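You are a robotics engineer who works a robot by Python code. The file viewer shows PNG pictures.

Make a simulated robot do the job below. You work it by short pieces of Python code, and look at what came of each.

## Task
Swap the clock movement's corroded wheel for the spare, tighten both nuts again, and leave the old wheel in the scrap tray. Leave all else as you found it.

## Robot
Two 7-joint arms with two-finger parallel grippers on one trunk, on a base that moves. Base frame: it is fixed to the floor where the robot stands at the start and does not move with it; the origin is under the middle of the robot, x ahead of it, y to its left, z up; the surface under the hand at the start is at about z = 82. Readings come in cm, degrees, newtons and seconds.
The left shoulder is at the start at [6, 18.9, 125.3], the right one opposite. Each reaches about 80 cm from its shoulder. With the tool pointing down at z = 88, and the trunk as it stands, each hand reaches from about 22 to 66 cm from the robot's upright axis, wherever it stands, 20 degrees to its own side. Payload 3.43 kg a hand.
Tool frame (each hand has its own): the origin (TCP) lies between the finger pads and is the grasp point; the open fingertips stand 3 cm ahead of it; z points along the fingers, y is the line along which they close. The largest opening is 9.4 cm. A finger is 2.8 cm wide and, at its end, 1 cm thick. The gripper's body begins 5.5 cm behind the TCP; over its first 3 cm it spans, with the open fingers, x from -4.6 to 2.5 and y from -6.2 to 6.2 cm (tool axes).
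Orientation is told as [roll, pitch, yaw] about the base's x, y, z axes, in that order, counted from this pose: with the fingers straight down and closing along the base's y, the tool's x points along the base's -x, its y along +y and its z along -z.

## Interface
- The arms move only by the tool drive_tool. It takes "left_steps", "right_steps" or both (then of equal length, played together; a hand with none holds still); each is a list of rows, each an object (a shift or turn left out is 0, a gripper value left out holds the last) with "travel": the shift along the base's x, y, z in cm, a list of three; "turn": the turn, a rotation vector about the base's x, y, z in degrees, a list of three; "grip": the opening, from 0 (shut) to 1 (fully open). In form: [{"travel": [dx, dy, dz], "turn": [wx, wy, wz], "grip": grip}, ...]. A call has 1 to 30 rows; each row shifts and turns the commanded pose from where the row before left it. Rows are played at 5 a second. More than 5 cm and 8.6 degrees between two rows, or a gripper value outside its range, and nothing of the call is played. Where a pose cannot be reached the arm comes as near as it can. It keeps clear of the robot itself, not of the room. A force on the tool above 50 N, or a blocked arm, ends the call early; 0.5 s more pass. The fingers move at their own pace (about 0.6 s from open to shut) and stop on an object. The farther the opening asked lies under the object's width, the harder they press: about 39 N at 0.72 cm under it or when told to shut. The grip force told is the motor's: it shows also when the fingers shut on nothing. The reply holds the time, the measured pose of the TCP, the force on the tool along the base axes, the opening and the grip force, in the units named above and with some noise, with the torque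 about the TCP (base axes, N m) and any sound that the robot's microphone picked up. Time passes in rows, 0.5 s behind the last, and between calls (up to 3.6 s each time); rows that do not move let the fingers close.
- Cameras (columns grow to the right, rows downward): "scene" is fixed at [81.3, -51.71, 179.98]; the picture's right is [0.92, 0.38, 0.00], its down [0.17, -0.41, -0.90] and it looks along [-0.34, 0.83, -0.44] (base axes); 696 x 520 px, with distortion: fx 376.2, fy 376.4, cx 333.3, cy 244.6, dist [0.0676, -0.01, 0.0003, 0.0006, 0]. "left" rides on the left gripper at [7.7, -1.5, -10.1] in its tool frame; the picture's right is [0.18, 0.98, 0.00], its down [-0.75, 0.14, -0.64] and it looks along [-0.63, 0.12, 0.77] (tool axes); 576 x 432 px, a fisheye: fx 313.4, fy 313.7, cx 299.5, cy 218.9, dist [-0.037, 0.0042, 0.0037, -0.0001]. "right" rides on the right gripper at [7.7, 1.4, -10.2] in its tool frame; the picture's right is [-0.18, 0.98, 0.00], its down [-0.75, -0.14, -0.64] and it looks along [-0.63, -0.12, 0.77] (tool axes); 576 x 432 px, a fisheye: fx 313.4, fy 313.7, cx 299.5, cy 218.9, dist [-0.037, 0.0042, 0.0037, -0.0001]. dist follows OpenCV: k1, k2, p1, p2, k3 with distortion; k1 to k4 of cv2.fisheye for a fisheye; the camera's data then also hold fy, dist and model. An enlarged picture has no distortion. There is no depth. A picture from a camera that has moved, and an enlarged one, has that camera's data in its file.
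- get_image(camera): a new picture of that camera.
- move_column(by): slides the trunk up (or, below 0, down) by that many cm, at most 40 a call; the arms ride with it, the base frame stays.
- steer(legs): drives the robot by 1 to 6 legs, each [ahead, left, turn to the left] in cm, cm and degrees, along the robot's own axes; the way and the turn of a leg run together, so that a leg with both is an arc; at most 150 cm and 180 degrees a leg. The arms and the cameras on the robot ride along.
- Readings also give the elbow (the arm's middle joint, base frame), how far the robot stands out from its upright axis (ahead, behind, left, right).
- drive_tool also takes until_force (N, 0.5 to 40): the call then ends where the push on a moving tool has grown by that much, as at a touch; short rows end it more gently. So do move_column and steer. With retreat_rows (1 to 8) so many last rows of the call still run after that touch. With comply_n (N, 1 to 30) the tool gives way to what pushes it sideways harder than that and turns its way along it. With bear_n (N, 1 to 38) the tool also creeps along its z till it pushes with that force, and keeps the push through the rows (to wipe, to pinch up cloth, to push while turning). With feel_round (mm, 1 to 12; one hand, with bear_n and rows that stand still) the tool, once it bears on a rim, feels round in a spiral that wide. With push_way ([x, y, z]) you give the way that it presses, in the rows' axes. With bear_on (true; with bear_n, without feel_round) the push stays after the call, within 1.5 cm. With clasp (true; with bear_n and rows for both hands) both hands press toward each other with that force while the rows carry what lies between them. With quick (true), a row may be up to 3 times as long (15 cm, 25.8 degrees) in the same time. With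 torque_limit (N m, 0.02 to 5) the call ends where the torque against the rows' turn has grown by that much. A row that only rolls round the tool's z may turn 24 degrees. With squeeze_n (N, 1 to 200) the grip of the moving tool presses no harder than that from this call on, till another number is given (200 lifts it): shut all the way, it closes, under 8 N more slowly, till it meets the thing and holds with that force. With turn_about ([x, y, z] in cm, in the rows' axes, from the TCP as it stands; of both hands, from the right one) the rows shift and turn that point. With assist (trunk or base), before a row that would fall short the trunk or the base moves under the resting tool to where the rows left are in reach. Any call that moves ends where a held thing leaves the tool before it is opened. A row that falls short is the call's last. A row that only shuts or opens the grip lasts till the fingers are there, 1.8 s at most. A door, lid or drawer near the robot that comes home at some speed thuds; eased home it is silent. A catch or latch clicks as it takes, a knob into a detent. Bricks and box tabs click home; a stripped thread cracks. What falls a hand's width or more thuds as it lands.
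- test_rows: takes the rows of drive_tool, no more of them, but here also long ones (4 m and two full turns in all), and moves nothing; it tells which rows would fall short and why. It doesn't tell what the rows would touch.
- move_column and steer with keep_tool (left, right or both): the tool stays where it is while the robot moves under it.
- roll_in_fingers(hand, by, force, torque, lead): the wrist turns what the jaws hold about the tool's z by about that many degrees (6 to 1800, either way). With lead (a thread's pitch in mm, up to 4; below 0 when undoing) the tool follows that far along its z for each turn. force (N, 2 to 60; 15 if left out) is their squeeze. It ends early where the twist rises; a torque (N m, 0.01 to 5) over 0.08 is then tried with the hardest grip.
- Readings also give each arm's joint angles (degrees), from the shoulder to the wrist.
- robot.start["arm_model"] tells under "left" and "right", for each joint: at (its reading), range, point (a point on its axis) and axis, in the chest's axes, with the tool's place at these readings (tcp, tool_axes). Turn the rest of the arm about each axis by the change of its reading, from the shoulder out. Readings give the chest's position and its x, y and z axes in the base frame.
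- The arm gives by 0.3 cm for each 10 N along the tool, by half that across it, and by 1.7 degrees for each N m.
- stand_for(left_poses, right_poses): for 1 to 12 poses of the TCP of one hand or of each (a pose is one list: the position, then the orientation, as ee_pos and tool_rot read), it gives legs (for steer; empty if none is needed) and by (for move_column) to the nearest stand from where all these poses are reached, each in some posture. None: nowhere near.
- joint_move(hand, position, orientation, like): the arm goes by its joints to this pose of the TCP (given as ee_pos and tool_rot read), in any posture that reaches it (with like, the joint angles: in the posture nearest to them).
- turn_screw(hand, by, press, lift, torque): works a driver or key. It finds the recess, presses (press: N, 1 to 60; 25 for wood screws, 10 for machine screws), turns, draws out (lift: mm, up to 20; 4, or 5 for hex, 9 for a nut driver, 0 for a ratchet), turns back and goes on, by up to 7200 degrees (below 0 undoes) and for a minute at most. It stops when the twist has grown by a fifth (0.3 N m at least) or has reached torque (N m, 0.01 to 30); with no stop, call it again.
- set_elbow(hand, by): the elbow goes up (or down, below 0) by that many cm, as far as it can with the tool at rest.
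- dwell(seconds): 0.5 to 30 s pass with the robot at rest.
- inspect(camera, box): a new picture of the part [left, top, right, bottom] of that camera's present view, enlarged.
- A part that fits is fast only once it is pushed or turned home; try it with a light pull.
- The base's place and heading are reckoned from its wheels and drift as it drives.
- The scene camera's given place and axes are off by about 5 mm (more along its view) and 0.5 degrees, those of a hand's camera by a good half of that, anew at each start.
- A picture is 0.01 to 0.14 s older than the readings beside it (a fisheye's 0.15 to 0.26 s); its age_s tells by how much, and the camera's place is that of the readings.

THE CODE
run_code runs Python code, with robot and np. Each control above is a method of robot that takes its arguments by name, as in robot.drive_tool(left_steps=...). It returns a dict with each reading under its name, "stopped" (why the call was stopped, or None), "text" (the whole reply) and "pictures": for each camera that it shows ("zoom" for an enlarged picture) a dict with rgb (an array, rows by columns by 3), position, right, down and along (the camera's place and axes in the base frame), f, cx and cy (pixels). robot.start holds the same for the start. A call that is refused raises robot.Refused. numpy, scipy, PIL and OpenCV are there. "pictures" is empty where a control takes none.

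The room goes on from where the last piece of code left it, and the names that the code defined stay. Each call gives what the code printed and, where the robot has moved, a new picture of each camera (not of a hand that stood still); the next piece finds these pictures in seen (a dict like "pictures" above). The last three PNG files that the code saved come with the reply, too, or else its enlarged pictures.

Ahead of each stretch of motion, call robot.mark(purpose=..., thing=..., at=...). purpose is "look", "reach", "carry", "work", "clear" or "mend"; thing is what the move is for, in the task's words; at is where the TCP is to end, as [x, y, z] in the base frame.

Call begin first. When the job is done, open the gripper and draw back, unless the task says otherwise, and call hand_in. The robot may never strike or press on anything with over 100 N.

Request:
begin()

```text
The code runs in /workdir/runs/start0.
clock: 0.0
left_ee_pos: [42.27, 35.01, 101.26]
left_tool_rot: [-0.1, 0.0, -0.1]
left_ft_force: [-0.1, -0.9, 0.0]
left_moment: [0.01, 0.01, -0.04]
left_gripper_width: 9.42
left_gripper_force: 0.0
left_joint angles: [24.0, 35.4, 19.7, 98.0, 0.0, 26.8, -24.0]
left_elbow: [28.07, 28.66, 144.58]
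right_ee_pos: [41.22, -2.23, 106.19]
right_tool_rot: [-0.1, 0.1, 0.0]
right_ft_force: [0.2, -0.4, -0.4]
right_moment: [0.01, -0.03, 0.0]
right_gripper_width: 9.38
right_gripper_force: 0.1
right_joint angles: [-25.2, 30.8, 13.3, 104.3, 0.0, 31.6, 25.2]
right_elbow: [25.57, -9.54, 148.09]
trunk travel left (down, up): [-82.5, 16.5]
robot x, y, heading: [0.05, -0.16, -0.0]
stands out: [47.6, 23.0, 41.3, 27.5]
chest position: [0.19, 0.18, 125.34]
chest axes: [[1.0, 0.0, -0.0018], [0.0, 1.0, -0.001], [0.0018, 0.001, 1.0]]
at 0 s; pictures: scene, right, left
```

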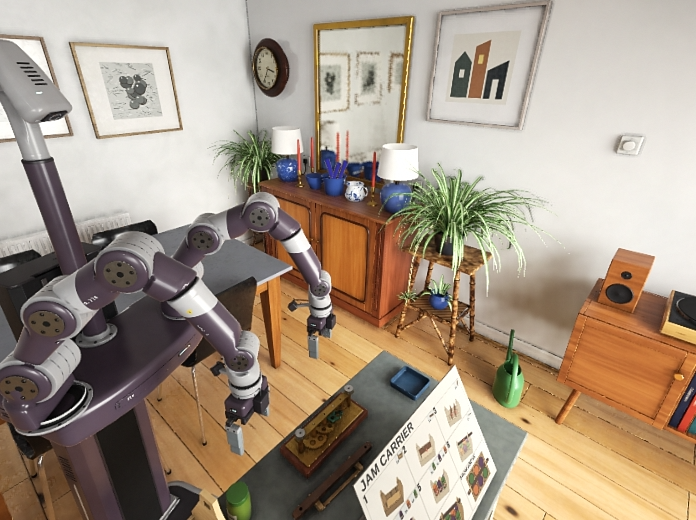

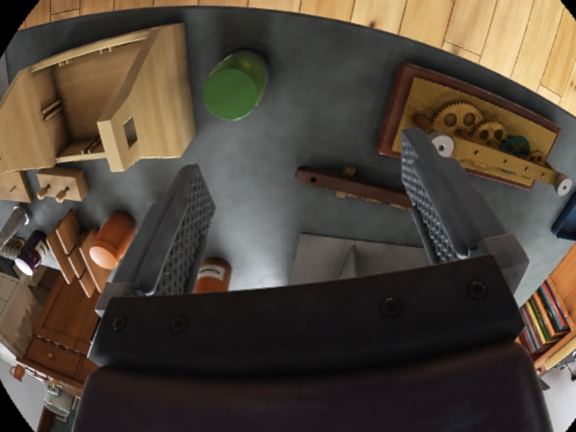

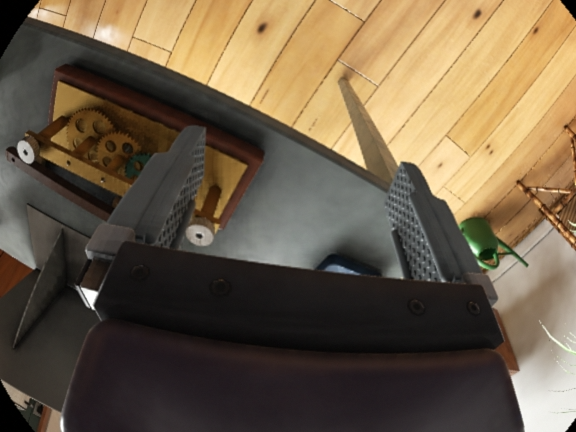

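```python
print(robot.start.keys())
for k,v in robot.start['pictures'].items():
    print(k,{a:(b if a!='rgb' else b.shape) for a,b in v.items()})
z1=robot.inspect(camera='scene',box=[270,375,390,485])
z2=robot.inspect(camera='right',box=[380,50,576,220])
z3=robot.inspect(camera='left',box=[0,50,280,260])
for z in (z1,z2,z3):
    print({a:(b if a!='rgb' else b.shape) for a,b in z['pictures']['zoom'].items()})
print(z1['text'])
```

```text
dict_keys(['stopped', 'text', 'clock', 'left_ee_pos', 'left_tool_rot', 'left_ft_force', 'left_moment', 'left_gripper_width', 'left_gripper_force', 'left_joint angles', 'left_elbow', 'right_ee_pos', 'right_tool_rot', 'right_ft_force', 'right_moment', 'right_gripper_width', 'right_gripper_force', 'right_joint angles', 'right_elbow', 'trunk travel left (down, up)', 'robot x, y, heading', 'stands out', 'chest position', 'chest axes', 'pictures', 'arm_model'])
scene {'position': array([ 81.3 , -51.71, 179.98]), 'right': array([0.9249, 0.3803, 0.    ]), 'down': array([ 0.1676, -0.4076, -0.8976]), 'along': array([-0.3414,  0.8302, -0.4407]), 'f': 376.2, 'cx': 333.3, 'cy': 244.6, 'fy': 376.4, 'dist': array([ 0.0676, -0.01  ,  0.0003,  0.0006,  0.    ]), 'model': 'radial', 'age_s': 0.111, 'rgb': (520, 696, 3)}
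right {'position': array([ 33.34,  -0.8 , 116.2 ]), 'right': array([1.833e-01, 9.831e-01, 7.000e-04]), 'down': array([ 0.7532, -0.1409,  0.6426]), 'along': array([ 0.6317, -0.1173, -0.7662]), 'f': 313.4, 'cx': 299.5, 'cy': 218.9, 'fy': 313.7, 'dist': array([-0.037 ,  0.0042,  0.0037, -0.0001]), 'model': 'fisheye', 'age_s': 0.157, 'rgb': (432, 576, 3)}
left {'position': array([ 34.49,  33.71, 111.5 ]), 'right': array([-0.1846,  0.9828, -0.0026]), 'down': array([0.7544, 0.1433, 0.6405]), 'along': array([ 0.6299,  0.1163, -0.7679]), 'f': 313.4, 'cx': 299.5, 'cy': 218.9, 'fy': 313.7, 'dist': array([-0.037 ,  0.0042,  0.0037, -0.0001]), 'model': 'fisheye', 'age_s': 0.19, 'rgb': (432, 576, 3)}
{'position': array([ 81.3 , -51.71, 179.98]), 'right': array([0.9249, 0.3803, 0.    ]), 'down': array([ 0.1676, -0.4076, -0.8976]), 'along': array([-0.3414,  0.8302, -0.4407]), 'f': 1847.9, 'cx': 364.0, 'cy': -634.2, 'age_s': 0.111, 'rgb': (517, 696, 3)}
{'position': array([ 33.34,  -0.8 , 116.2 ]), 'right': array([1.833e-01, 9.831e-01, 7.000e-04]), 'down': array([ 0.7532, -0.1409,  0.6426]), 'along': array([ 0.6317, -0.1173, -0.7662]), 'f': 448.1, 'cx': -118.1, 'cy': 498.4, 'age_s': 0.157, 'rgb': (576, 576, 3)}
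{'position': array([ 34.49,  33.71, 111.5 ]), 'right': array([-0.1846,  0.9828, -0.0026]), 'down': array([0.7544, 0.1433, 0.6405]), 'along': array([ 0.6299,  0.1163, -0.7679]), 'f': 244.8, 'cx': 524.7, 'cy': 524.7, 'age_s': 0.19, 'rgb': (576, 576, 3)}
4.91 times; it has an f, cx and cy of its own
at 0 s; pictures: 002_zoom.png, 003_zoom.png, 004_zoom.png
```

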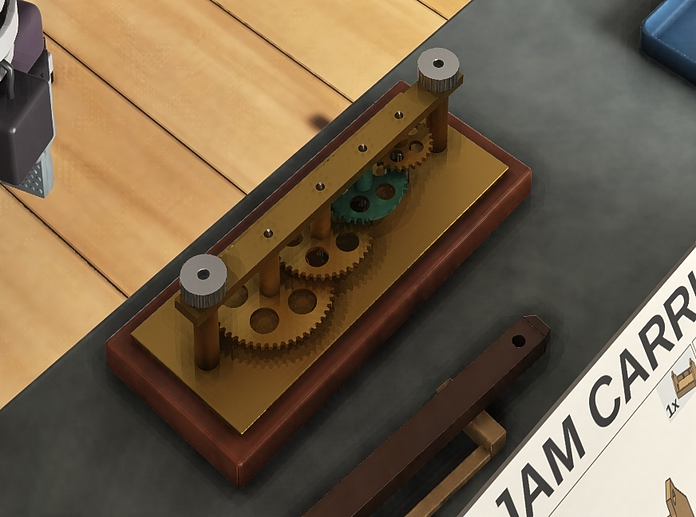

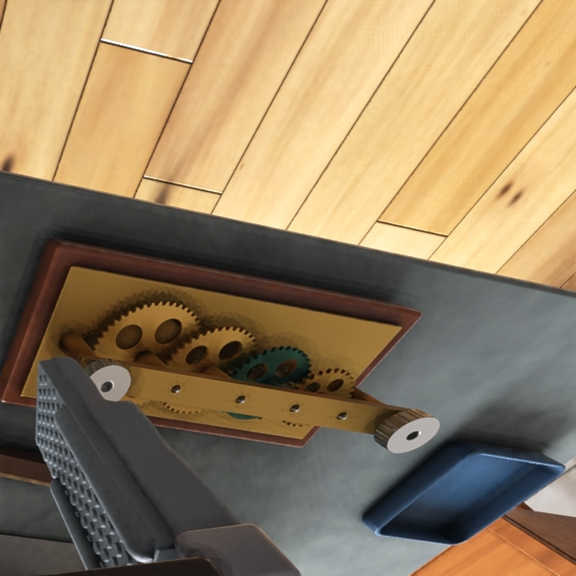

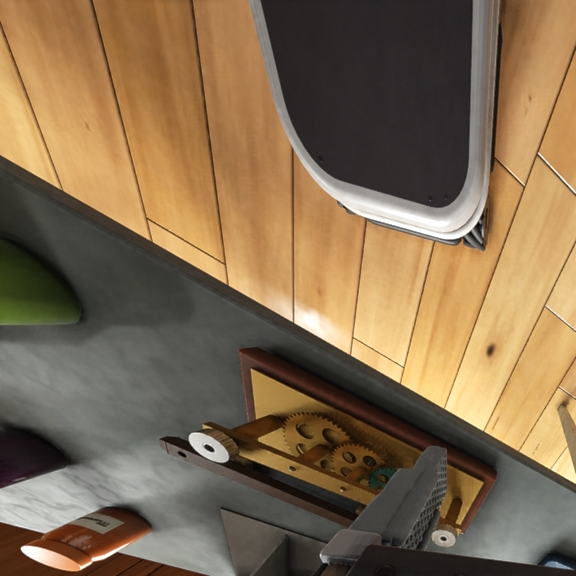

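```python
z1=robot.inspect(camera='scene',box=[280,425,400,520])
z2=robot.inspect(camera='right',box=[280,130,440,290])
z3=robot.inspect(camera='scene',box=[370,340,540,470])
```

```text
at 0 s; pictures: 005_zoom.png, 006_zoom.png, 007_zoom.png
```

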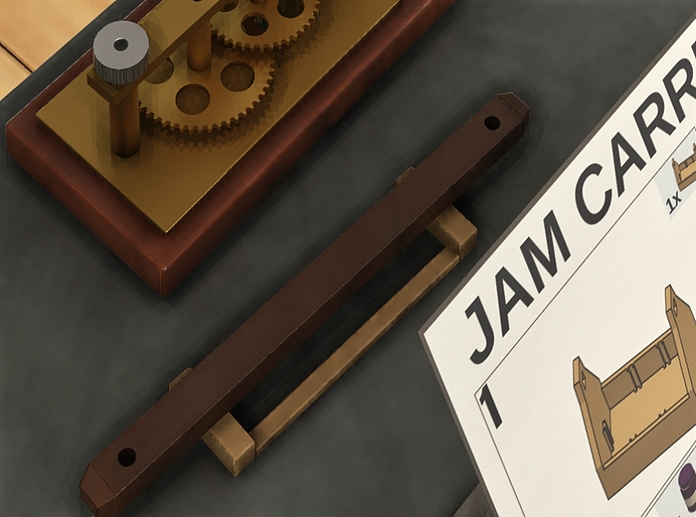

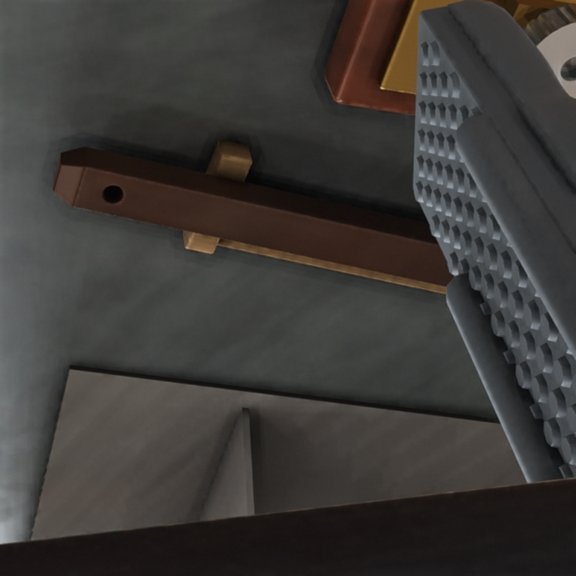

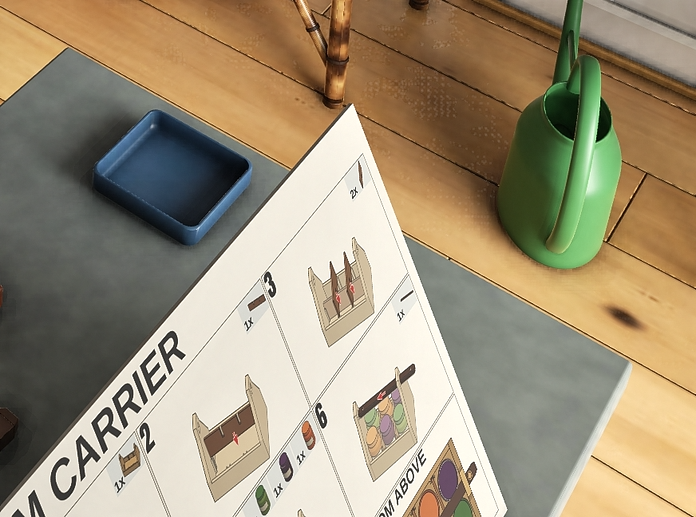

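```python
import cv2
from PIL import Image, ImageDraw
from scipy.spatial.transform import Rotation as Rot
np.set_printoptions(precision=2,suppress=True)
def ray(p,u,v):
    f=p['f']; fy=p.get('fy',f)
    if 'dist' in p and p.get('model') is not None:
        K=np.array([[f,0,p['cx']],[0,fy,p['cy']],[0,0,1.]])
        pt=np.array([[[u,v]]],float)
        if p['model']=='fisheye':
            x,y=cv2.fisheye.undistortPoints(pt,K,np.array(p['dist'],float))[0,0]
        else:
            x,y=cv2.undistortPoints(pt,K,np.array(p['dist'],float))[0,0]
    else:
        x=(u-p['cx'])/f; y=(v-p['cy'])/fy
    d=np.array(p['right'])*x+np.array(p['down'])*y+np.array(p['along'])
    return np.array(p['position'],float), d/np.linalg.norm(d)
def proj(p,P):
    P=np.atleast_2d(np.array(P,float))-np.array(p['position'])
    c=np.stack([P@p['right'],P@p['down'],P@p['along']],1)
    f=p['f']; fy=p.get('fy',f)
    K=np.array([[f,0,p['cx']],[0,fy,p['cy']],[0,0,1.]])
    if 'dist' in p and p.get('model') is not None:
        if p['model']=='fisheye':
            return cv2.fisheye.projectPoints(c[None],np.zeros(3),np.zeros(3),K,np.array(p['dist'],float))[0][0]
        return cv2.projectPoints(c,np.zeros(3),np.zeros(3),K,np.array(p['dist'],float))[0][:,0]
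    return np.stack([f*c[:,0]/c[:,2]+p['cx'],fy*c[:,1]/c[:,2]+p['cy']],1)
def onz(p,u,v,z):
    o,d=ray(p,u,v); return o+d*(z-o[2])/d[2]
def tri(obs):
    A=np.zeros((3,3));b=np.zeros(3);R=[]
    for p,u,v in obs:
        o,d=ray(p,u,v);M=np.eye(3)-np.outer(d,d);A+=M;b+=M@o;R.append((o,M))
    X=np.linalg.solve(A,b)
    return X,[round(float(np.linalg.norm(M@(X-o))),2) for o,M in R]
def zoom(cam,box):
    return robot.inspect(camera=cam,box=box)['pictures']['zoom']
S0=zoom('scene',[270,375,390,485]); R0=zoom('right',[380,50,576,220]); L0=zoom('left',[0,50,280,260])
print('nutA',tri([(S0,203.5,273.5),(R0,107,386),(L0,208,447)]))
print('nutB',tri([(S0,438,63),(R0,413,435),(L0,445,538)]))
for a,b in [((268,233),(177,389)),((320,186),(241,399)),((362,148),(295,408)),((399,115),(342.5,415))]:
    print(tri([(S0,*a),(R0,*b)]))
print('base corner', tri([(S0,106,343),(R0,50,240),(L0,241,349)]), tri([(S0,405,81),(R0,421,312),(L0,497,472)]))
print('plate corner', tri([(S0,131,333),(R0,70,266),(L0,251,370)]))
```

```text
nutA (array([47.26,  9.18, 91.63]), [0.9, 0.86, 0.13])
nutB (array([53.91, 28.14, 91.82]), [1.21, 0.92, 0.37])
(array([48.86, 13.89, 90.32]), [0.98, 0.98])
(array([50.26, 17.82, 90.48]), [0.99, 0.99])
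(array([51.45, 21.14, 90.66]), [1.03, 1.03])
(array([52.54, 24.21, 90.71]), [1.04, 1.04])
base corner (array([41.09,  8.15, 83.51]), [0.6, 0.61, 0.31]) (array([49.71, 32.84, 83.78]), [1.09, 1.12, 0.25])
plate corner (array([42.51,  8.99, 84.39]), [0.87, 0.82, 0.3])
at 0 s; pictures: 008_zoom.png, 009_zoom.png, 010_zoom.png
```

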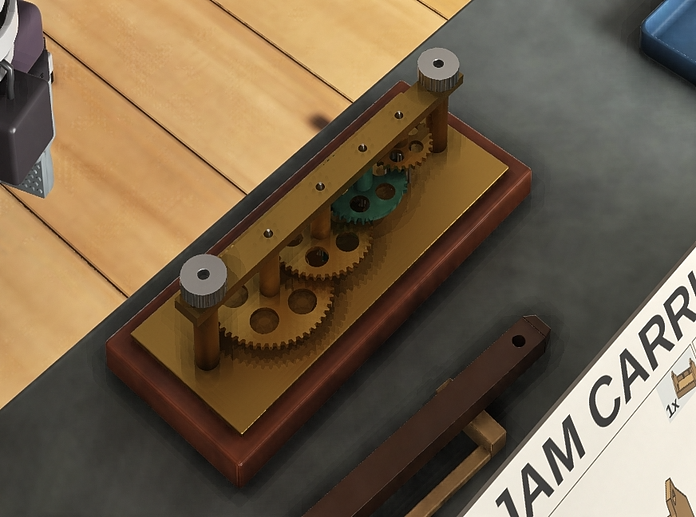

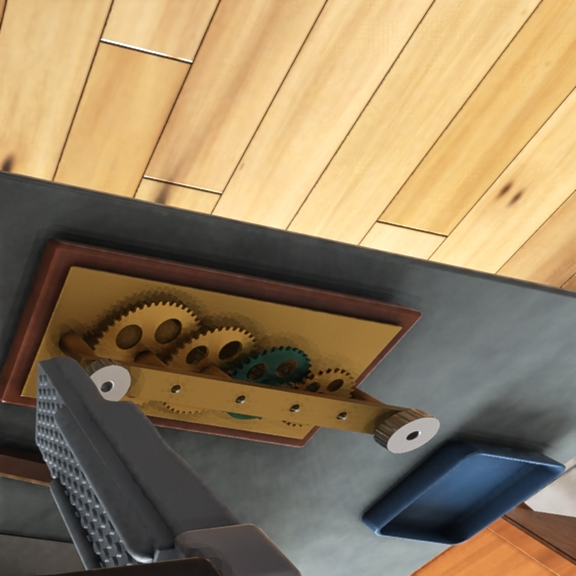

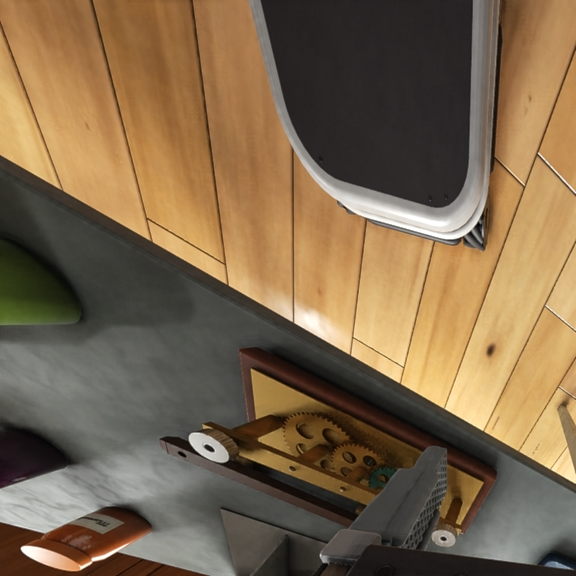

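```python
print('nutA',tri([(R0,107,386),(L0,208,447)]))
print('nutB',tri([(R0,413,435),(L0,445,538)]))
print('base corner', tri([(R0,50,240),(L0,241,349)]), tri([(R0,421,312),(L0,497,472)]))
print('plate corner', tri([(R0,70,266),(L0,251,370)]))
P=robot.start['pictures']
sc=P['scene']
for n,(u,v) in dict(tablecorner=(385,351),tablecorner2=(527,432),tray1=(389,381),tray2=(405,366),tray3=(431,376),tray4=(415,398),edge=(220,497)).items():
    print(n,onz(sc,u,v,82),onz(sc,u,v,84))
for n,(u,v) in dict(s1=(354,485),s2=(455,365),s3=(497,475)).items():
    print(n,[onz(sc,u,v,z) for z in (82,95,100,105,110)])
Rz=zoom('right',[280,130,440,290])
print(onz(Rz,70,367,82), onz(Rz,497,422,82))
print(tri([(Rz,70,367),(L0,219,508)]))
print('tray',[onz(R0,*a,84) for a in [(362,517),(464,442),(565,463),(457,543)]])
z1=robot.inspect(camera='right',box=[380,170,576,366])
z2=robot.inspect(camera='left',box=[0,180,150,380])
z3=robot.inspect(camera='left',box=[200,180,420,300])
```

```text
nutA (array([47.07,  9.82, 92.27]), [0.07, 0.07])
nutB (array([53.68, 28.61, 92.5 ]), [0.16, 0.16])
base corner (array([41.05,  8.6 , 84.14]), [0.19, 0.19]) (array([49.2 , 32.96, 85.01]), [0.37, 0.37])
plate corner (array([42.44,  9.61, 85.19]), [0.13, 0.13])
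tablecorner [57.51 56.88 82.  ] [58.   54.66 84.  ]
tablecorner2 [103.84  40.58  82.  ] [103.38  38.7   84.  ]
tray1 [62.56 43.33 82.  ] [62.95 41.39 84.  ]
tray2 [66.04 52.24 82.  ] [66.35 50.12 84.  ]
tray3 [75.22 51.12 82.  ] [75.35 49.02 84.  ]
tray4 [72.   39.72 82.  ] [72.19 37.85 84.  ]
edge [33.19 -8.24 82.  ] [34.17 -9.13 84.  ]
s1 [array([62.91,  6.77, 82.  ]), array([65.35, -0.99, 95.  ]), array([ 66.29,  -3.97, 100.  ]), array([ 67.23,  -6.96, 105.  ]), array([ 68.17,  -9.94, 110.  ])]
s2 [array([82.18, 59.68, 82.  ]), array([82.06, 44.9 , 95.  ]), array([ 82.02,  39.22, 100.  ]), array([ 81.97,  33.53, 105.  ]), array([ 81.93,  27.85, 110.  ])]
s3 [array([96.1 , 23.77, 82.  ]), array([94.14, 13.76, 95.  ]), array([ 93.38,   9.91, 100.  ]), array([ 92.63,   6.05, 105.  ]), array([ 91.87,   2.2 , 110.  ])]
[64.23 -6.35 82.  ] [71.52 13.15 82.  ]
(array([63.4 , -6.22, 82.77]), [0.11, 0.11])
tray [array([70.8 , 39.74, 84.  ]), array([62.83, 44.01, 84.  ]), array([66.95, 54.16, 84.  ]), array([76.59, 51.1 , 84.  ])]
at 0 s; pictures: 012_zoom.png, 013_zoom.png, 014_zoom.png
```

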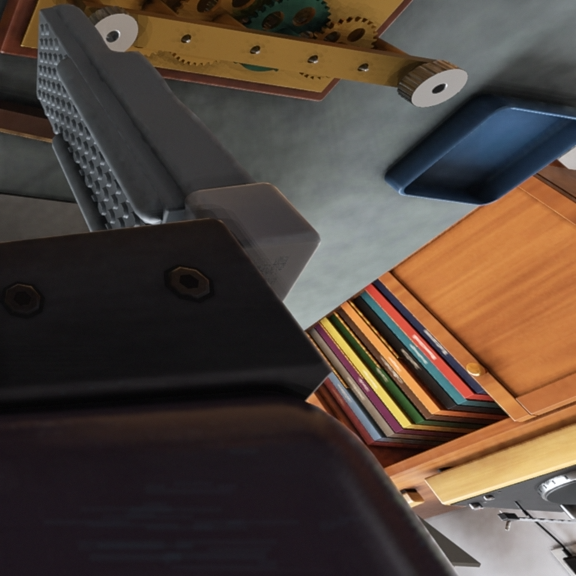

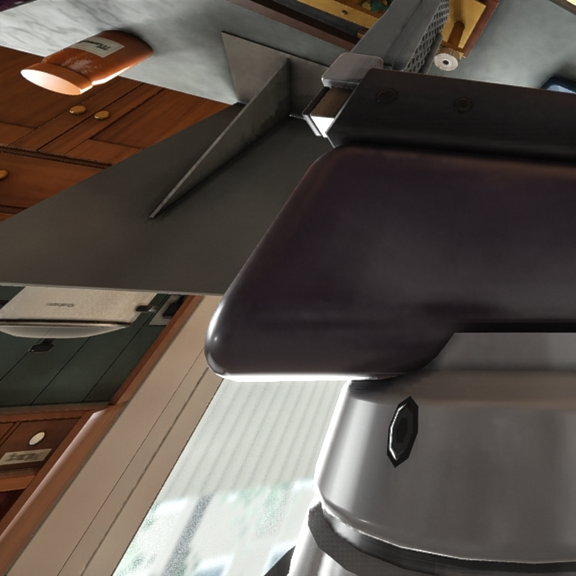

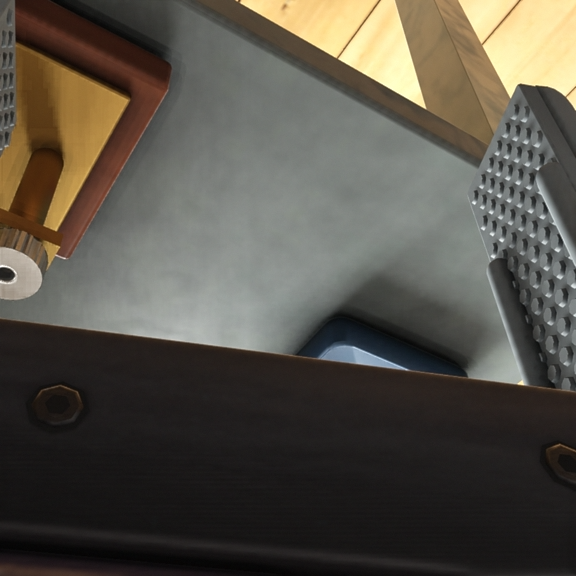

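```python
z1=robot.inspect(camera='right',box=[0,130,150,310])
z2=robot.inspect(camera='right',box=[130,150,330,310])
z3=robot.inspect(camera='right',box=[0,10,280,190])
```

```text
at 0 s; pictures: 015_zoom.png, 016_zoom.png, 017_zoom.png
```

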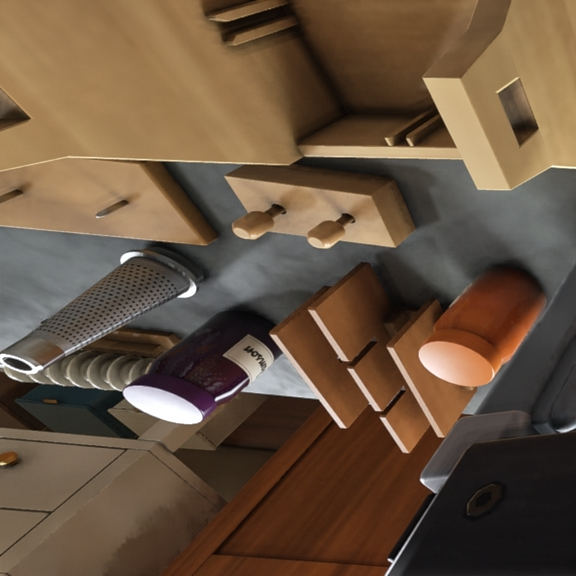

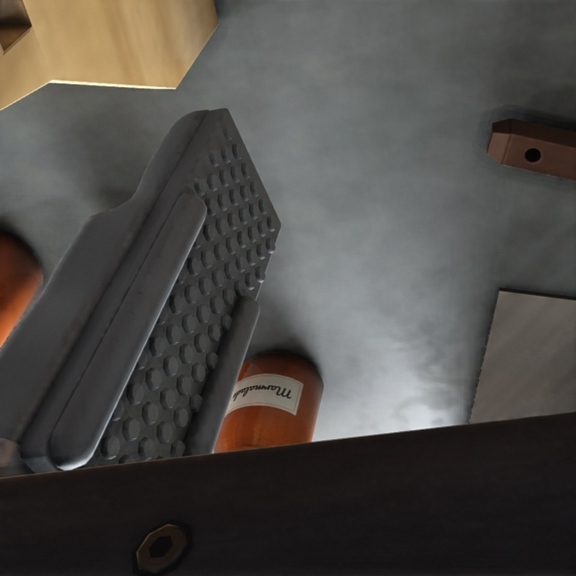

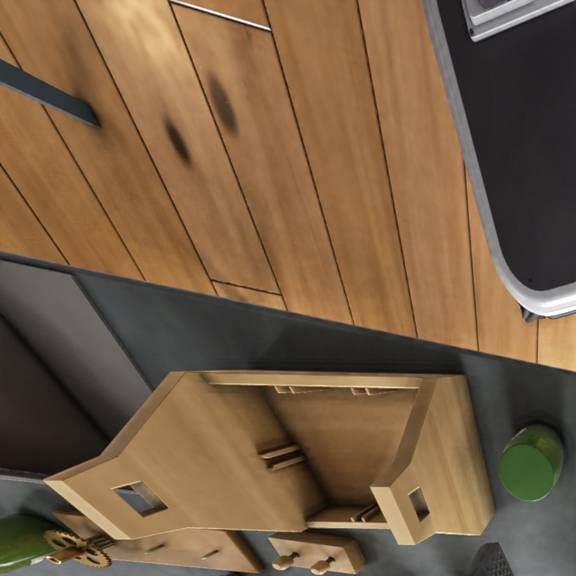

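```python
Z1=zoom('right',[0,150,60,230])
Z2=zoom('right',[0,100,110,260])
print({k:v for k,v in Z1.items() if k!='rgb'})
print({k:v for k,v in Z2.items() if k!='rgb'})
Z3=zoom('right',[0,10,280,190])
for z in (82,84,86,88):
    print(z,onz(Z3,80,550,z),onz(Z3,153,550,z),onz(Z3,210,554,z),onz(Z3,262,570,z))
```

```text
{'position': array([ 33.34,  -0.8 , 116.2 ]), 'right': array([0.18, 0.98, 0.  ]), 'down': array([ 0.75, -0.14,  0.64]), 'along': array([ 0.63, -0.12, -0.77]), 'f': 1022.4, 'cx': 1587.6, 'cy': 441.8, 'age_s': 0.157}
{'position': array([ 33.34,  -0.8 , 116.2 ]), 'right': array([0.18, 0.98, 0.  ]), 'down': array([ 0.75, -0.14,  0.64]), 'along': array([ 0.63, -0.12, -0.77]), 'f': 602.8, 'cx': 1002.3, 'cy': 423.6, 'age_s': 0.157}
82 [ 40.22 -76.42  82.  ] [ 42.13 -66.21  82.  ] [ 44.16 -58.94  82.  ] [ 47.9  -54.22  82.  ]
84 [ 39.82 -72.    84.  ] [ 41.61 -62.39  84.  ] [ 43.53 -55.54  84.  ] [ 47.05 -51.1   84.  ]
86 [ 39.41 -67.58  86.  ] [ 41.1  -58.56  86.  ] [ 42.9  -52.14  86.  ] [ 46.2  -47.97  86.  ]
88 [ 39.01 -63.15  88.  ] [ 40.58 -54.74  88.  ] [ 42.26 -48.74  88.  ] [ 45.35 -44.85  88.  ]
at 0 s; pictures: 018_zoom.png, 019_zoom.png, 020_zoom.png
```

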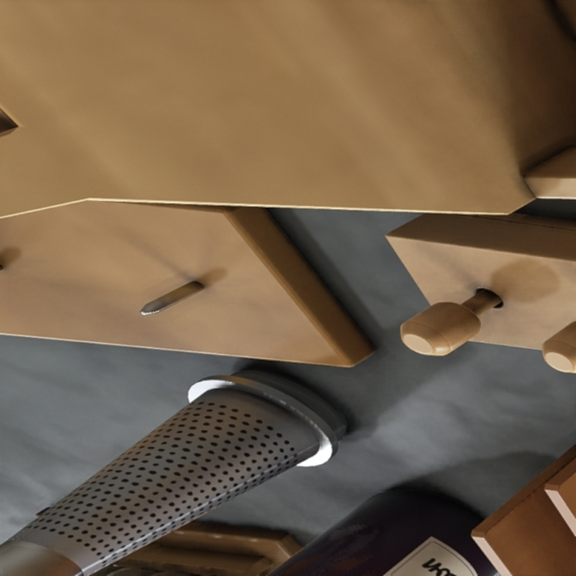

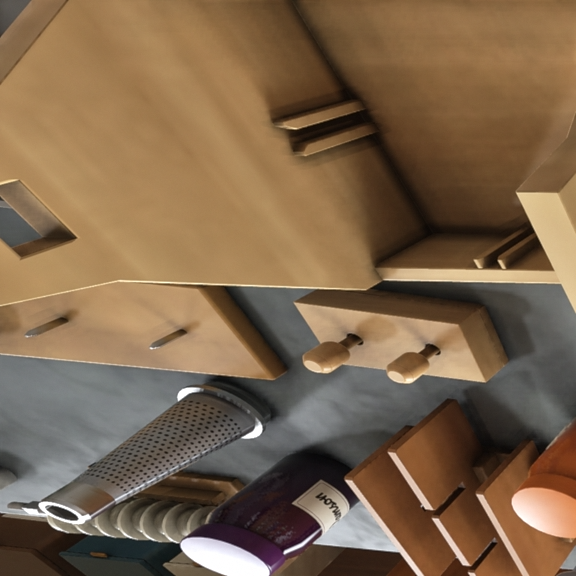

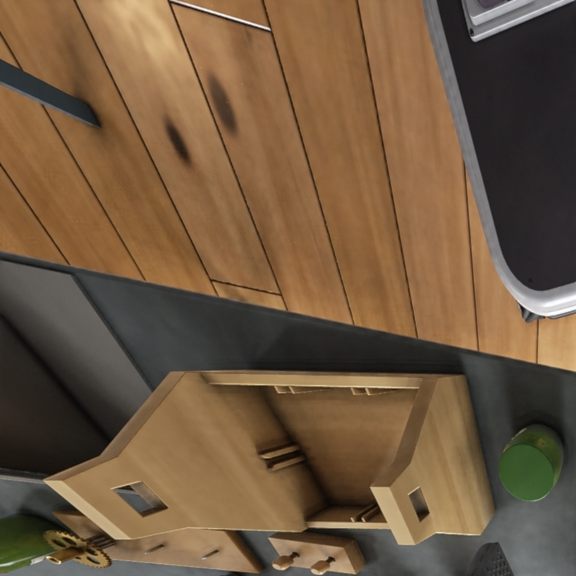

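```python
Z1=zoom('scene',[310,390,365,440])
Z2=zoom('right',[425,95,560,185])
Z3=zoom('left',[55,95,165,190])
```

```text
at 0 s; pictures: 021_zoom.png, 022_zoom.png, 023_zoom.png
```

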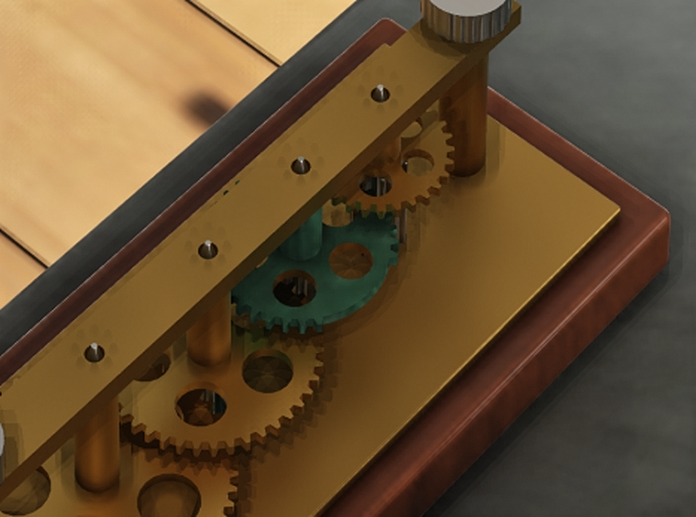

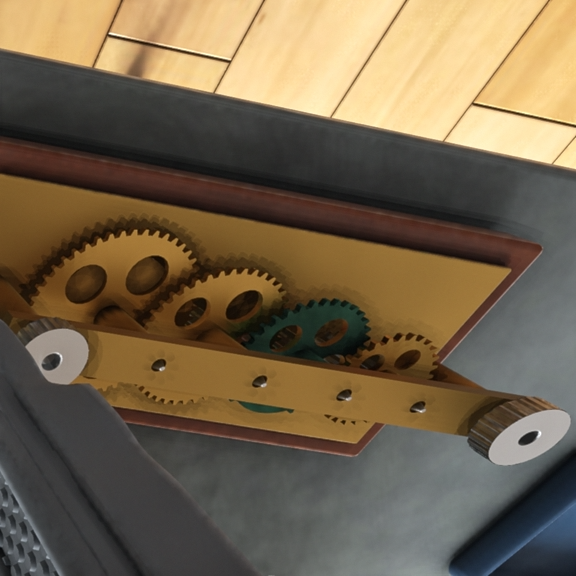

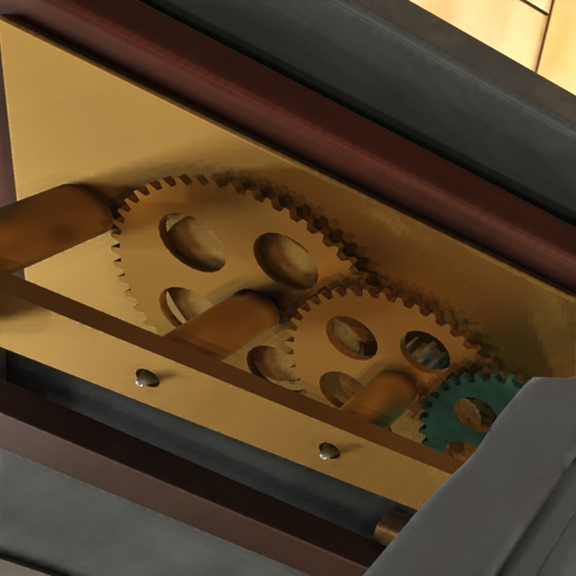

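```python
for b in ([0,60,40,200],[0,90,20,190],[0,30,80,210]):
    try:
        Z=zoom('right',b); print(b,Z['f'],Z['cx'],Z['cy'])
    except Exception as e: print(b,e)
```

```text
[0, 60, 40, 200] 654.4 1253.6 629.9
[0, 90, 20, 190] 970.1 1744.2 706.7
[0, 30, 80, 210] 273.0 585.3 585.3
at 0 s; pictures: 024_zoom.png, 025_zoom.png, 026_zoom.png
```

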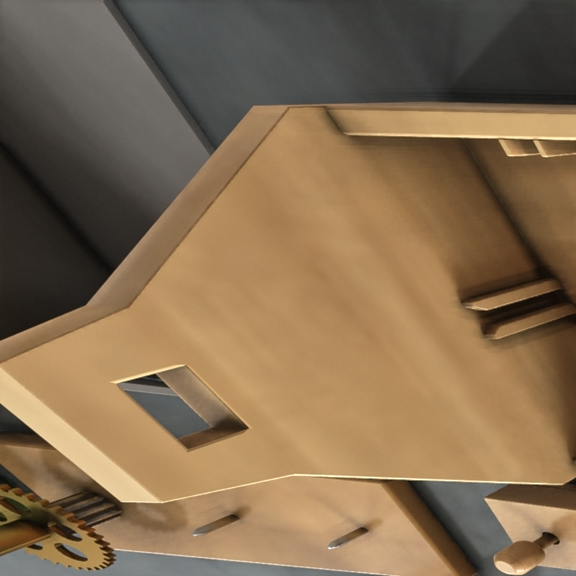

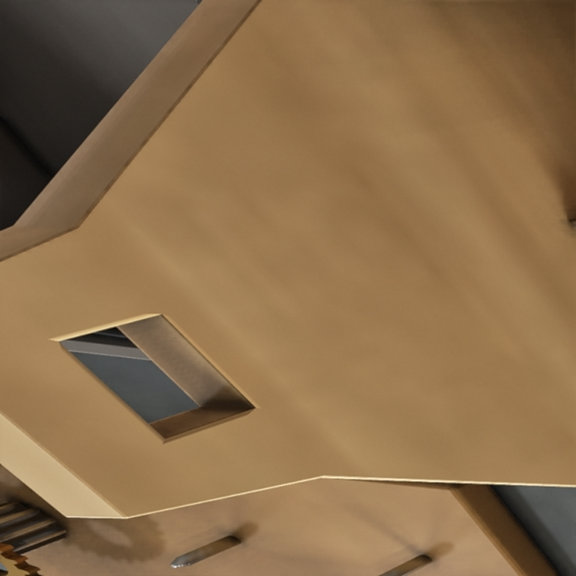

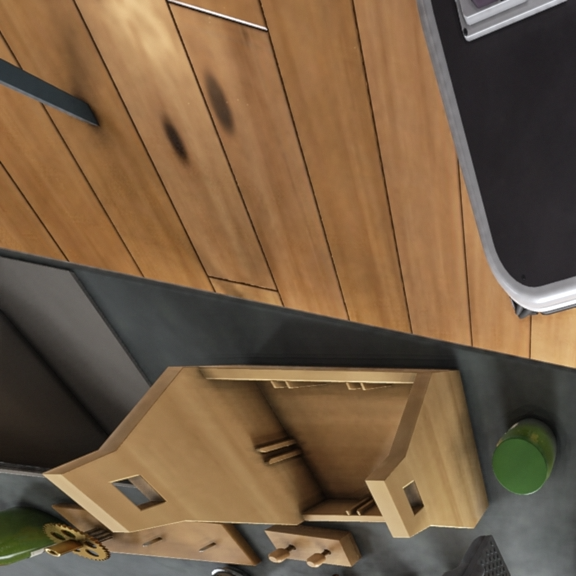

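```python
am=robot.start['arm_model']
for h in ('left','right'):
    print(h)
    for k,v in am[h].items(): print('  ',k,v)
Zf=zoom('right',[0,0,576,432]); print(Zf['f'],Zf['cx'],Zf['cy'])
Zg=zoom('right',[0,0,200,300]); print(Zg['f'],Zg['cx'],Zg['cy'])
Zh=zoom('left',[0,0,200,300]); print(Zh['f'],Zh['cx'],Zh['cy'])
```

```text
left
   at [23.99, 35.4, 19.74, 98.03, 0.03, 26.78, -24.02]
   range [[-129.0, 129.0], [-18.0, 155.0], [-26.0, 95.0], [2.0, 147.0], [-164.0, 164.0], [-115.0, 55.0], [-172.0, 172.0]]
   point [[5.8, 18.77, -9.93], [5.78, 18.75, 0.07], [14.16, 22.48, 13.03], [27.86, 28.58, 19.29], [34.27, 31.43, 13.14], [41.88, 34.82, -3.25], [41.9, 34.83, -10.25]]
   axis [[-0.0018, -0.001, 1.0], [-0.4066, 0.9136, 0.0002], [-0.4066, 0.9136, 0.0002], [-0.4066, 0.9136, 0.0002], [-0.4139, -0.1844, 0.8915], [-0.4071, 0.9134, -0.0001], [-0.0026, -0.0011, 1.0]]
   slides [False, False, False, False, False, False, False]
   tcp [41.93, 34.84, -23.75]
   tool_axes [[-1.0, 0.0, -0.0026], [0.0, 1.0, 0.0011], [0.0026, 0.0011, -1.0]]
right
   at [-25.19, 30.79, 13.32, 104.28, -0.03, 31.57, 25.22]
   range [[-129.0, 129.0], [-18.0, 155.0], [-26.0, 95.0], [2.0, 147.0], [-164.0, 164.0], [-115.0, 55.0], [-172.0, 172.0]]
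   point [[5.8, -19.0, -9.97], [5.78, -19.01, 0.03], [13.11, -15.57, 13.69], [25.35, -9.81, 22.7], [32.13, -6.62, 17.16], [40.88, -2.5, 1.51], [40.9, -2.49, -5.49]]
   axis [[0.0018, 0.001, -1.0], [-0.4257, 0.9049, 0.0002], [-0.4257, 0.9049, 0.0002], [-0.4257, 0.9049, 0.0002], [0.4757, 0.2239, -0.8506], [-0.4261, 0.9047, -0.0001], [0.0025, 0.001, -1.0]]
   slides [False, False, False, False, False, False, False]
   tcp [40.93, -2.48, -18.99]
   tool_axes [[-1.0, 0.0, -0.0025], [0.0, 1.0, 0.001], [0.0025, 0.001, -1.0]]
134.3 287.8 287.8
224.1 480.4 480.4
224.1 480.4 480.4
at 0 s; pictures: 027_zoom.png, 028_zoom.png, 029_zoom.png
```

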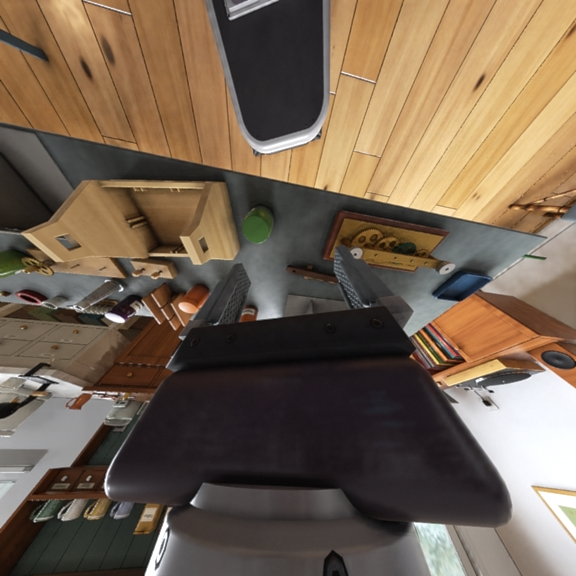

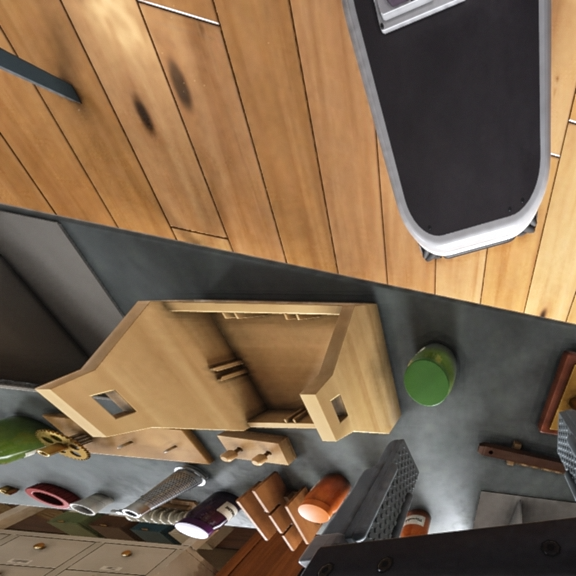

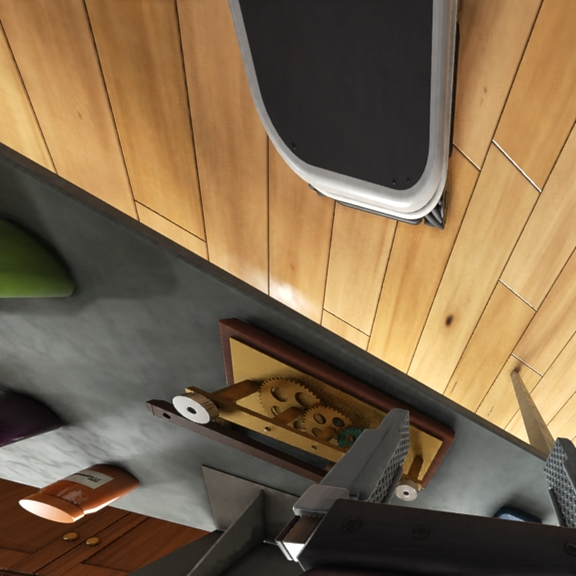

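```python
ang=np.radians(-20.0)
U=np.array([np.cos(ang),np.sin(ang),0]);V=np.array([-np.sin(ang),np.cos(ang),0])
def dl(P): return np.array([P@U,P@V,P[2]])
for z in (5,12,20):
    print('base R',z,[onz(Zg,*a,z) for a in [(430,255),(530,232),(550,170),(385,160)]])
    print('base L',z,[onz(Zh,*a,z) for a in [(430,220),(320,195),(450,150),(265,130)]])
print('edge',[dl(onz(Zg,*a,82)) for a in [(0,210),(200,250),(400,288),(570,320)]],[dl(onz(Zh,*a,82)) for a in [(0,147),(300,310),(540,455)]])
print('legL',onz(Zh,516,370,0),dl(onz(Zh,516,370,0)),'legR',onz(Zg,78,100,0),dl(onz(Zg,78,100,0)))
print('carrier',[(onz(Zg,*a,82),dl(onz(Zg,*a,82))) for a in [(376,305),(400,420),(390,433)]])
for z in (96,100,104):
    print(z,'carrier tops',[(onz(Zg,*a,z)) for a in [(302,393),(322,441),(38,388),(93,437)]])
print('green jar',onz(Zg,435,360,82),onz(Zg,427,383,90))
print('dark tray',onz(Zg,60,222,84),onz(Zg,128,315,84))
print('spare', [(onz(Zg,66,444,z),dl(onz(Zg,66,444,z))) for z in (85,87,89)])
print('pins', [(onz(Zg,*a,84),dl(onz(Zg,*a,84))) for a in [(132,442),(176,445)]])
print('grater',onz(Zg,190,478,82),'green',onz(Zg,25,430,82))
sp=[40.5,-67,91,0,0,-20]
print(robot.stand_for(right_poses=[sp]))
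Lp=[[47,9.8,94,0,0,-20],[53.7,28.6,94,0,0,-20],[50.4,19.2,93,0,0,70],[68,45,92,0,0,0]]
print(robot.stand_for(left_poses=Lp,right_poses=[[51.3,21.6,92,0,0,-20]]))
print(robot.stand_for(left_poses=Lp,right_poses=[[51.3,21.6,92,0,0,-20],sp]))
print(robot.stand_for(left_poses=Lp,right_poses=[sp]))
```

```text
base R 5 [array([ 20.19, -16.28,   5.  ]), array([21.11, 18.49,  5.  ]), array([ 9.53, 24.93,  5.  ]), array([ -1.18, -22.86,   5.  ])]
base L 5 [array([20.03, 14.6 ,  5.  ]), array([ 21.11, -18.11,   5.  ]), array([ 6.04, 19.51,  5.  ]), array([ 12.05, -29.72,   5.  ])]
base R 12 [array([ 21.02, -15.31,  12.  ]), array([21.88, 17.28, 12.  ]), array([11.03, 23.31, 12.  ]), array([  0.99, -21.47,  12.  ])]
base L 12 [array([20.98, 15.86, 12.  ]), array([ 21.99, -14.7 ,  12.  ]), array([ 7.91, 20.44, 12.  ]), array([ 13.53, -25.56,  12.  ])]
base R 20 [array([ 21.96, -14.19,  20.  ]), array([22.76, 15.89, 20.  ]), array([12.74, 21.46, 20.  ]), array([  3.47, -19.89,  20.  ])]
base L 20 [array([22.07, 17.29, 20.  ]), array([ 22.99, -10.81,  20.  ]), array([10.05, 21.51, 20.  ]), array([ 15.21, -20.79,  20.  ])]
edge [array([ 33.22, -37.22,  82.  ]), array([ 33.08, -19.46,  82.  ]), array([32.73,  1.43, 82.  ]), array([32.36, 22.11, 82.  ])] [array([32.28,  7.29, 82.  ]), array([31.73, 27.78, 82.  ]), array([32.87, 61.33, 82.  ])]
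legL [58.04 54.47  0.  ] [35.91 71.04  0.  ] legR [ -27.69 -103.57    0.  ] [   9.4  -106.79    0.  ]
carrier [(array([ 32.18, -13.33,  82.  ]), array([34.79, -1.52, 82.  ])), (array([ 46.55, -16.52,  82.  ]), array([49.39,  0.39, 82.  ])), (array([ 48.44, -19.15,  82.  ]), array([52.07, -1.42, 82.  ]))]
96 carrier tops [array([ 37.15, -17.58,  96.  ]), array([ 41.83, -18.88,  96.  ]), array([ 32.54, -39.93,  96.  ]), array([ 37.17, -41.33,  96.  ])]
100 carrier tops [array([ 36.4 , -14.25, 100.  ]), array([ 40.15, -15.3 , 100.  ]), array([ 32.7 , -32.18, 100.  ]), array([ 36.41, -33.3 , 100.  ])]
104 carrier tops [array([ 35.64, -10.93, 104.  ]), array([ 38.47, -11.72, 104.  ]), array([ 32.86, -24.43, 104.  ]), array([ 35.65, -25.28, 104.  ])]
green jar [39.18 -8.21 82.  ] [39.87 -8.07 90.  ]
dark tray [ 20.95 -39.2   84.  ] [ 27.83 -41.24  84.  ]
spare [(array([ 39.44, -69.23,  85.  ]), array([ 60.74, -51.57,  85.  ])), (array([ 39.05, -64.85,  87.  ]), array([ 58.87, -47.58,  87.  ])), (array([ 38.66, -60.46,  89.  ]), array([ 57.  , -43.59,  89.  ]))]
pins [(array([ 41.33, -60.31,  84.  ]), array([ 59.46, -42.54,  84.  ])), (array([ 43.12, -53.82,  84.  ]), array([ 58.92, -35.83,  84.  ]))]
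grater [ 50.4  -62.21  82.  ] green [ 36.71 -78.92  82.  ]
{'stopped': None, 'text': 'legs: [[15.0, -7.5, 0.0]]\nby: 0.0', 'legs': [[15.0, -7.5, 0.0]], 'by': 0.0, 'pictures': {}}
{'stopped': None, 'text': 'legs: [[22.5, 15.0, 0.0]]\nby: 10.0', 'legs': [[22.5, 15.0, 0.0]], 'by': 10.0, 'pictures': {}}
{'stopped': None, 'text': 'legs: [[22.5, 0.0, 0.0], [0.0, 0.0, 15.0]]\nby: 0.0', 'legs': [[22.5, 0.0, 0.0], [0.0, 0.0, 15.0]], 'by': 0.0, 'pictures': {}}
{'stopped': None, 'text': 'legs: [[30.0, -15.0, 0.0], [0.0, 0.0, -15.0]]\nby: 10.0', 'legs': [[30.0, -15.0, 0.0], [0.0, 0.0, -15.0]], 'by': 10.0, 'pictures': {}}
at 0 s; pictures: scene
```

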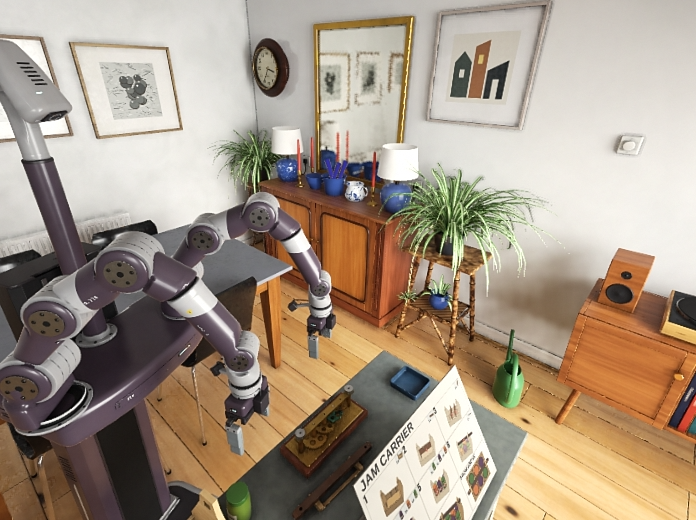

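```python
R0M=np.diag([-1.,1,-1])
def toolR(rpy): return Rot.from_euler('xyz',rpy,degrees=True).as_matrix()@R0M
def pose(r,h): return np.array(r[h+'_ee_pos'],float),toolR(r[h+'_tool_rot'])
def camR(p): return np.stack([p['right'],p['down'],p['along']],1)
def zoom2(cam,box):
    r=robot.inspect(camera=cam,box=box); return r['pictures']['zoom'],r
z,r=zoom2('right',[385,115,465,215]); print(r.keys()); print(r['text'])
np.set_printoptions(precision=4,suppress=True)
for h in ('left','right'):
    t,R=pose(robot.start,h); p=robot.start['pictures'][h]
    print(h,R.T@(p['position']-t)); print(R.T@camR(p)); print(p['position'],t,robot.start[h+'_tool_rot'])
np.set_printoptions(precision=2,suppress=True)
def show(p,pts=(),name='a.png',scale=1,grid=0,lines=()):
    im=Image.fromarray(np.asarray(p['rgb']).astype(np.uint8)).convert('RGB')
    if scale!=1: im=im.resize((int(im.width*scale),int(im.height*scale)),Image.LANCZOS)
    d=ImageDraw.Draw(im)
    for i,(u,v) in enumerate(pts):
        u=(u+.5)*scale-.5;v=(v+.5)*scale-.5
        d.line([u-5,v,u+5,v],fill=(255,0,0));d.line([u,v-5,u,v+5],fill=(255,0,0))
    for L in lines:
        d.line([((u+.5)*scale-.5,(v+.5)*scale-.5) for u,v in L],fill=(0,255,0))
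    if name: im.save(name)
    return im
FZ={}
ims=[]
for h,boxes in (('right',([150,150,240,240],[380,115,470,205])),('left',([145,110,235,200],[365,150,455,240]))):
    t,R=pose(robot.start,h); w=robot.start[h+'_gripper_width']/2
    row=[]
    for s,b in zip((-1,1),boxes):
        z=zoom(h,b); FZ[h,s]=z
        pts=proj(z,[t+R@np.array([x,s*w,3.]) for x in (1.4,0,-1.4)])
        print(h,s,pts.tolist())
        row.append(show(z,pts,name=None))
    im=Image.new('RGB',(1152,576)); im.paste(row[0],(0,0)); im.paste(row[1],(576,0)); im.save(f'f_{h}.png')
```

```text
dict_keys(['stopped', 'text', '4.89 times; it has an f, cx and cy of its own', 'pictures'])
4.89 times; it has an f, cx and cy of its own
left [  7.7777  -1.3314 -10.2377]
[[ 0.1863 -0.7541 -0.6297]
 [ 0.9825  0.1435  0.1187]
 [ 0.0009 -0.6408  0.7677]]
[ 34.49  33.71 111.5 ] [ 42.27  35.01 101.26] [-0.1, 0.0, -0.1]
right [ 7.8975  1.4126 -9.9987]
[[-0.1833 -0.7521 -0.633 ]
 [ 0.9831 -0.142  -0.116 ]
 [-0.0027 -0.6437  0.7653]]
[ 33.34  -0.8  116.2 ] [ 41.22  -2.23 106.19] [-0.1, 0.1, 0.0]
right -1 [[346.3201943883506, 133.28656849990153], [405.5495466900694, 264.20646291719163], [458.43208054958376, 381.09742120655795]]
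right 1 [[85.07437347914833, 182.67877294560856], [82.27454428021093, 318.6030582377572], [79.7958533507732, 438.93693187971263]]
left -1 [[390.39262943929907, 177.2321074191638], [393.29958965755804, 320.3967916509584], [395.8767404663115, 447.31871491481735]]
left 1 [[177.77077450463662, 118.09394231722956], [120.49719770202529, 247.08911101531578], [69.28531060477405, 362.4317591307752]]
at 0 s; pictures: f_right.png, f_left.png
```

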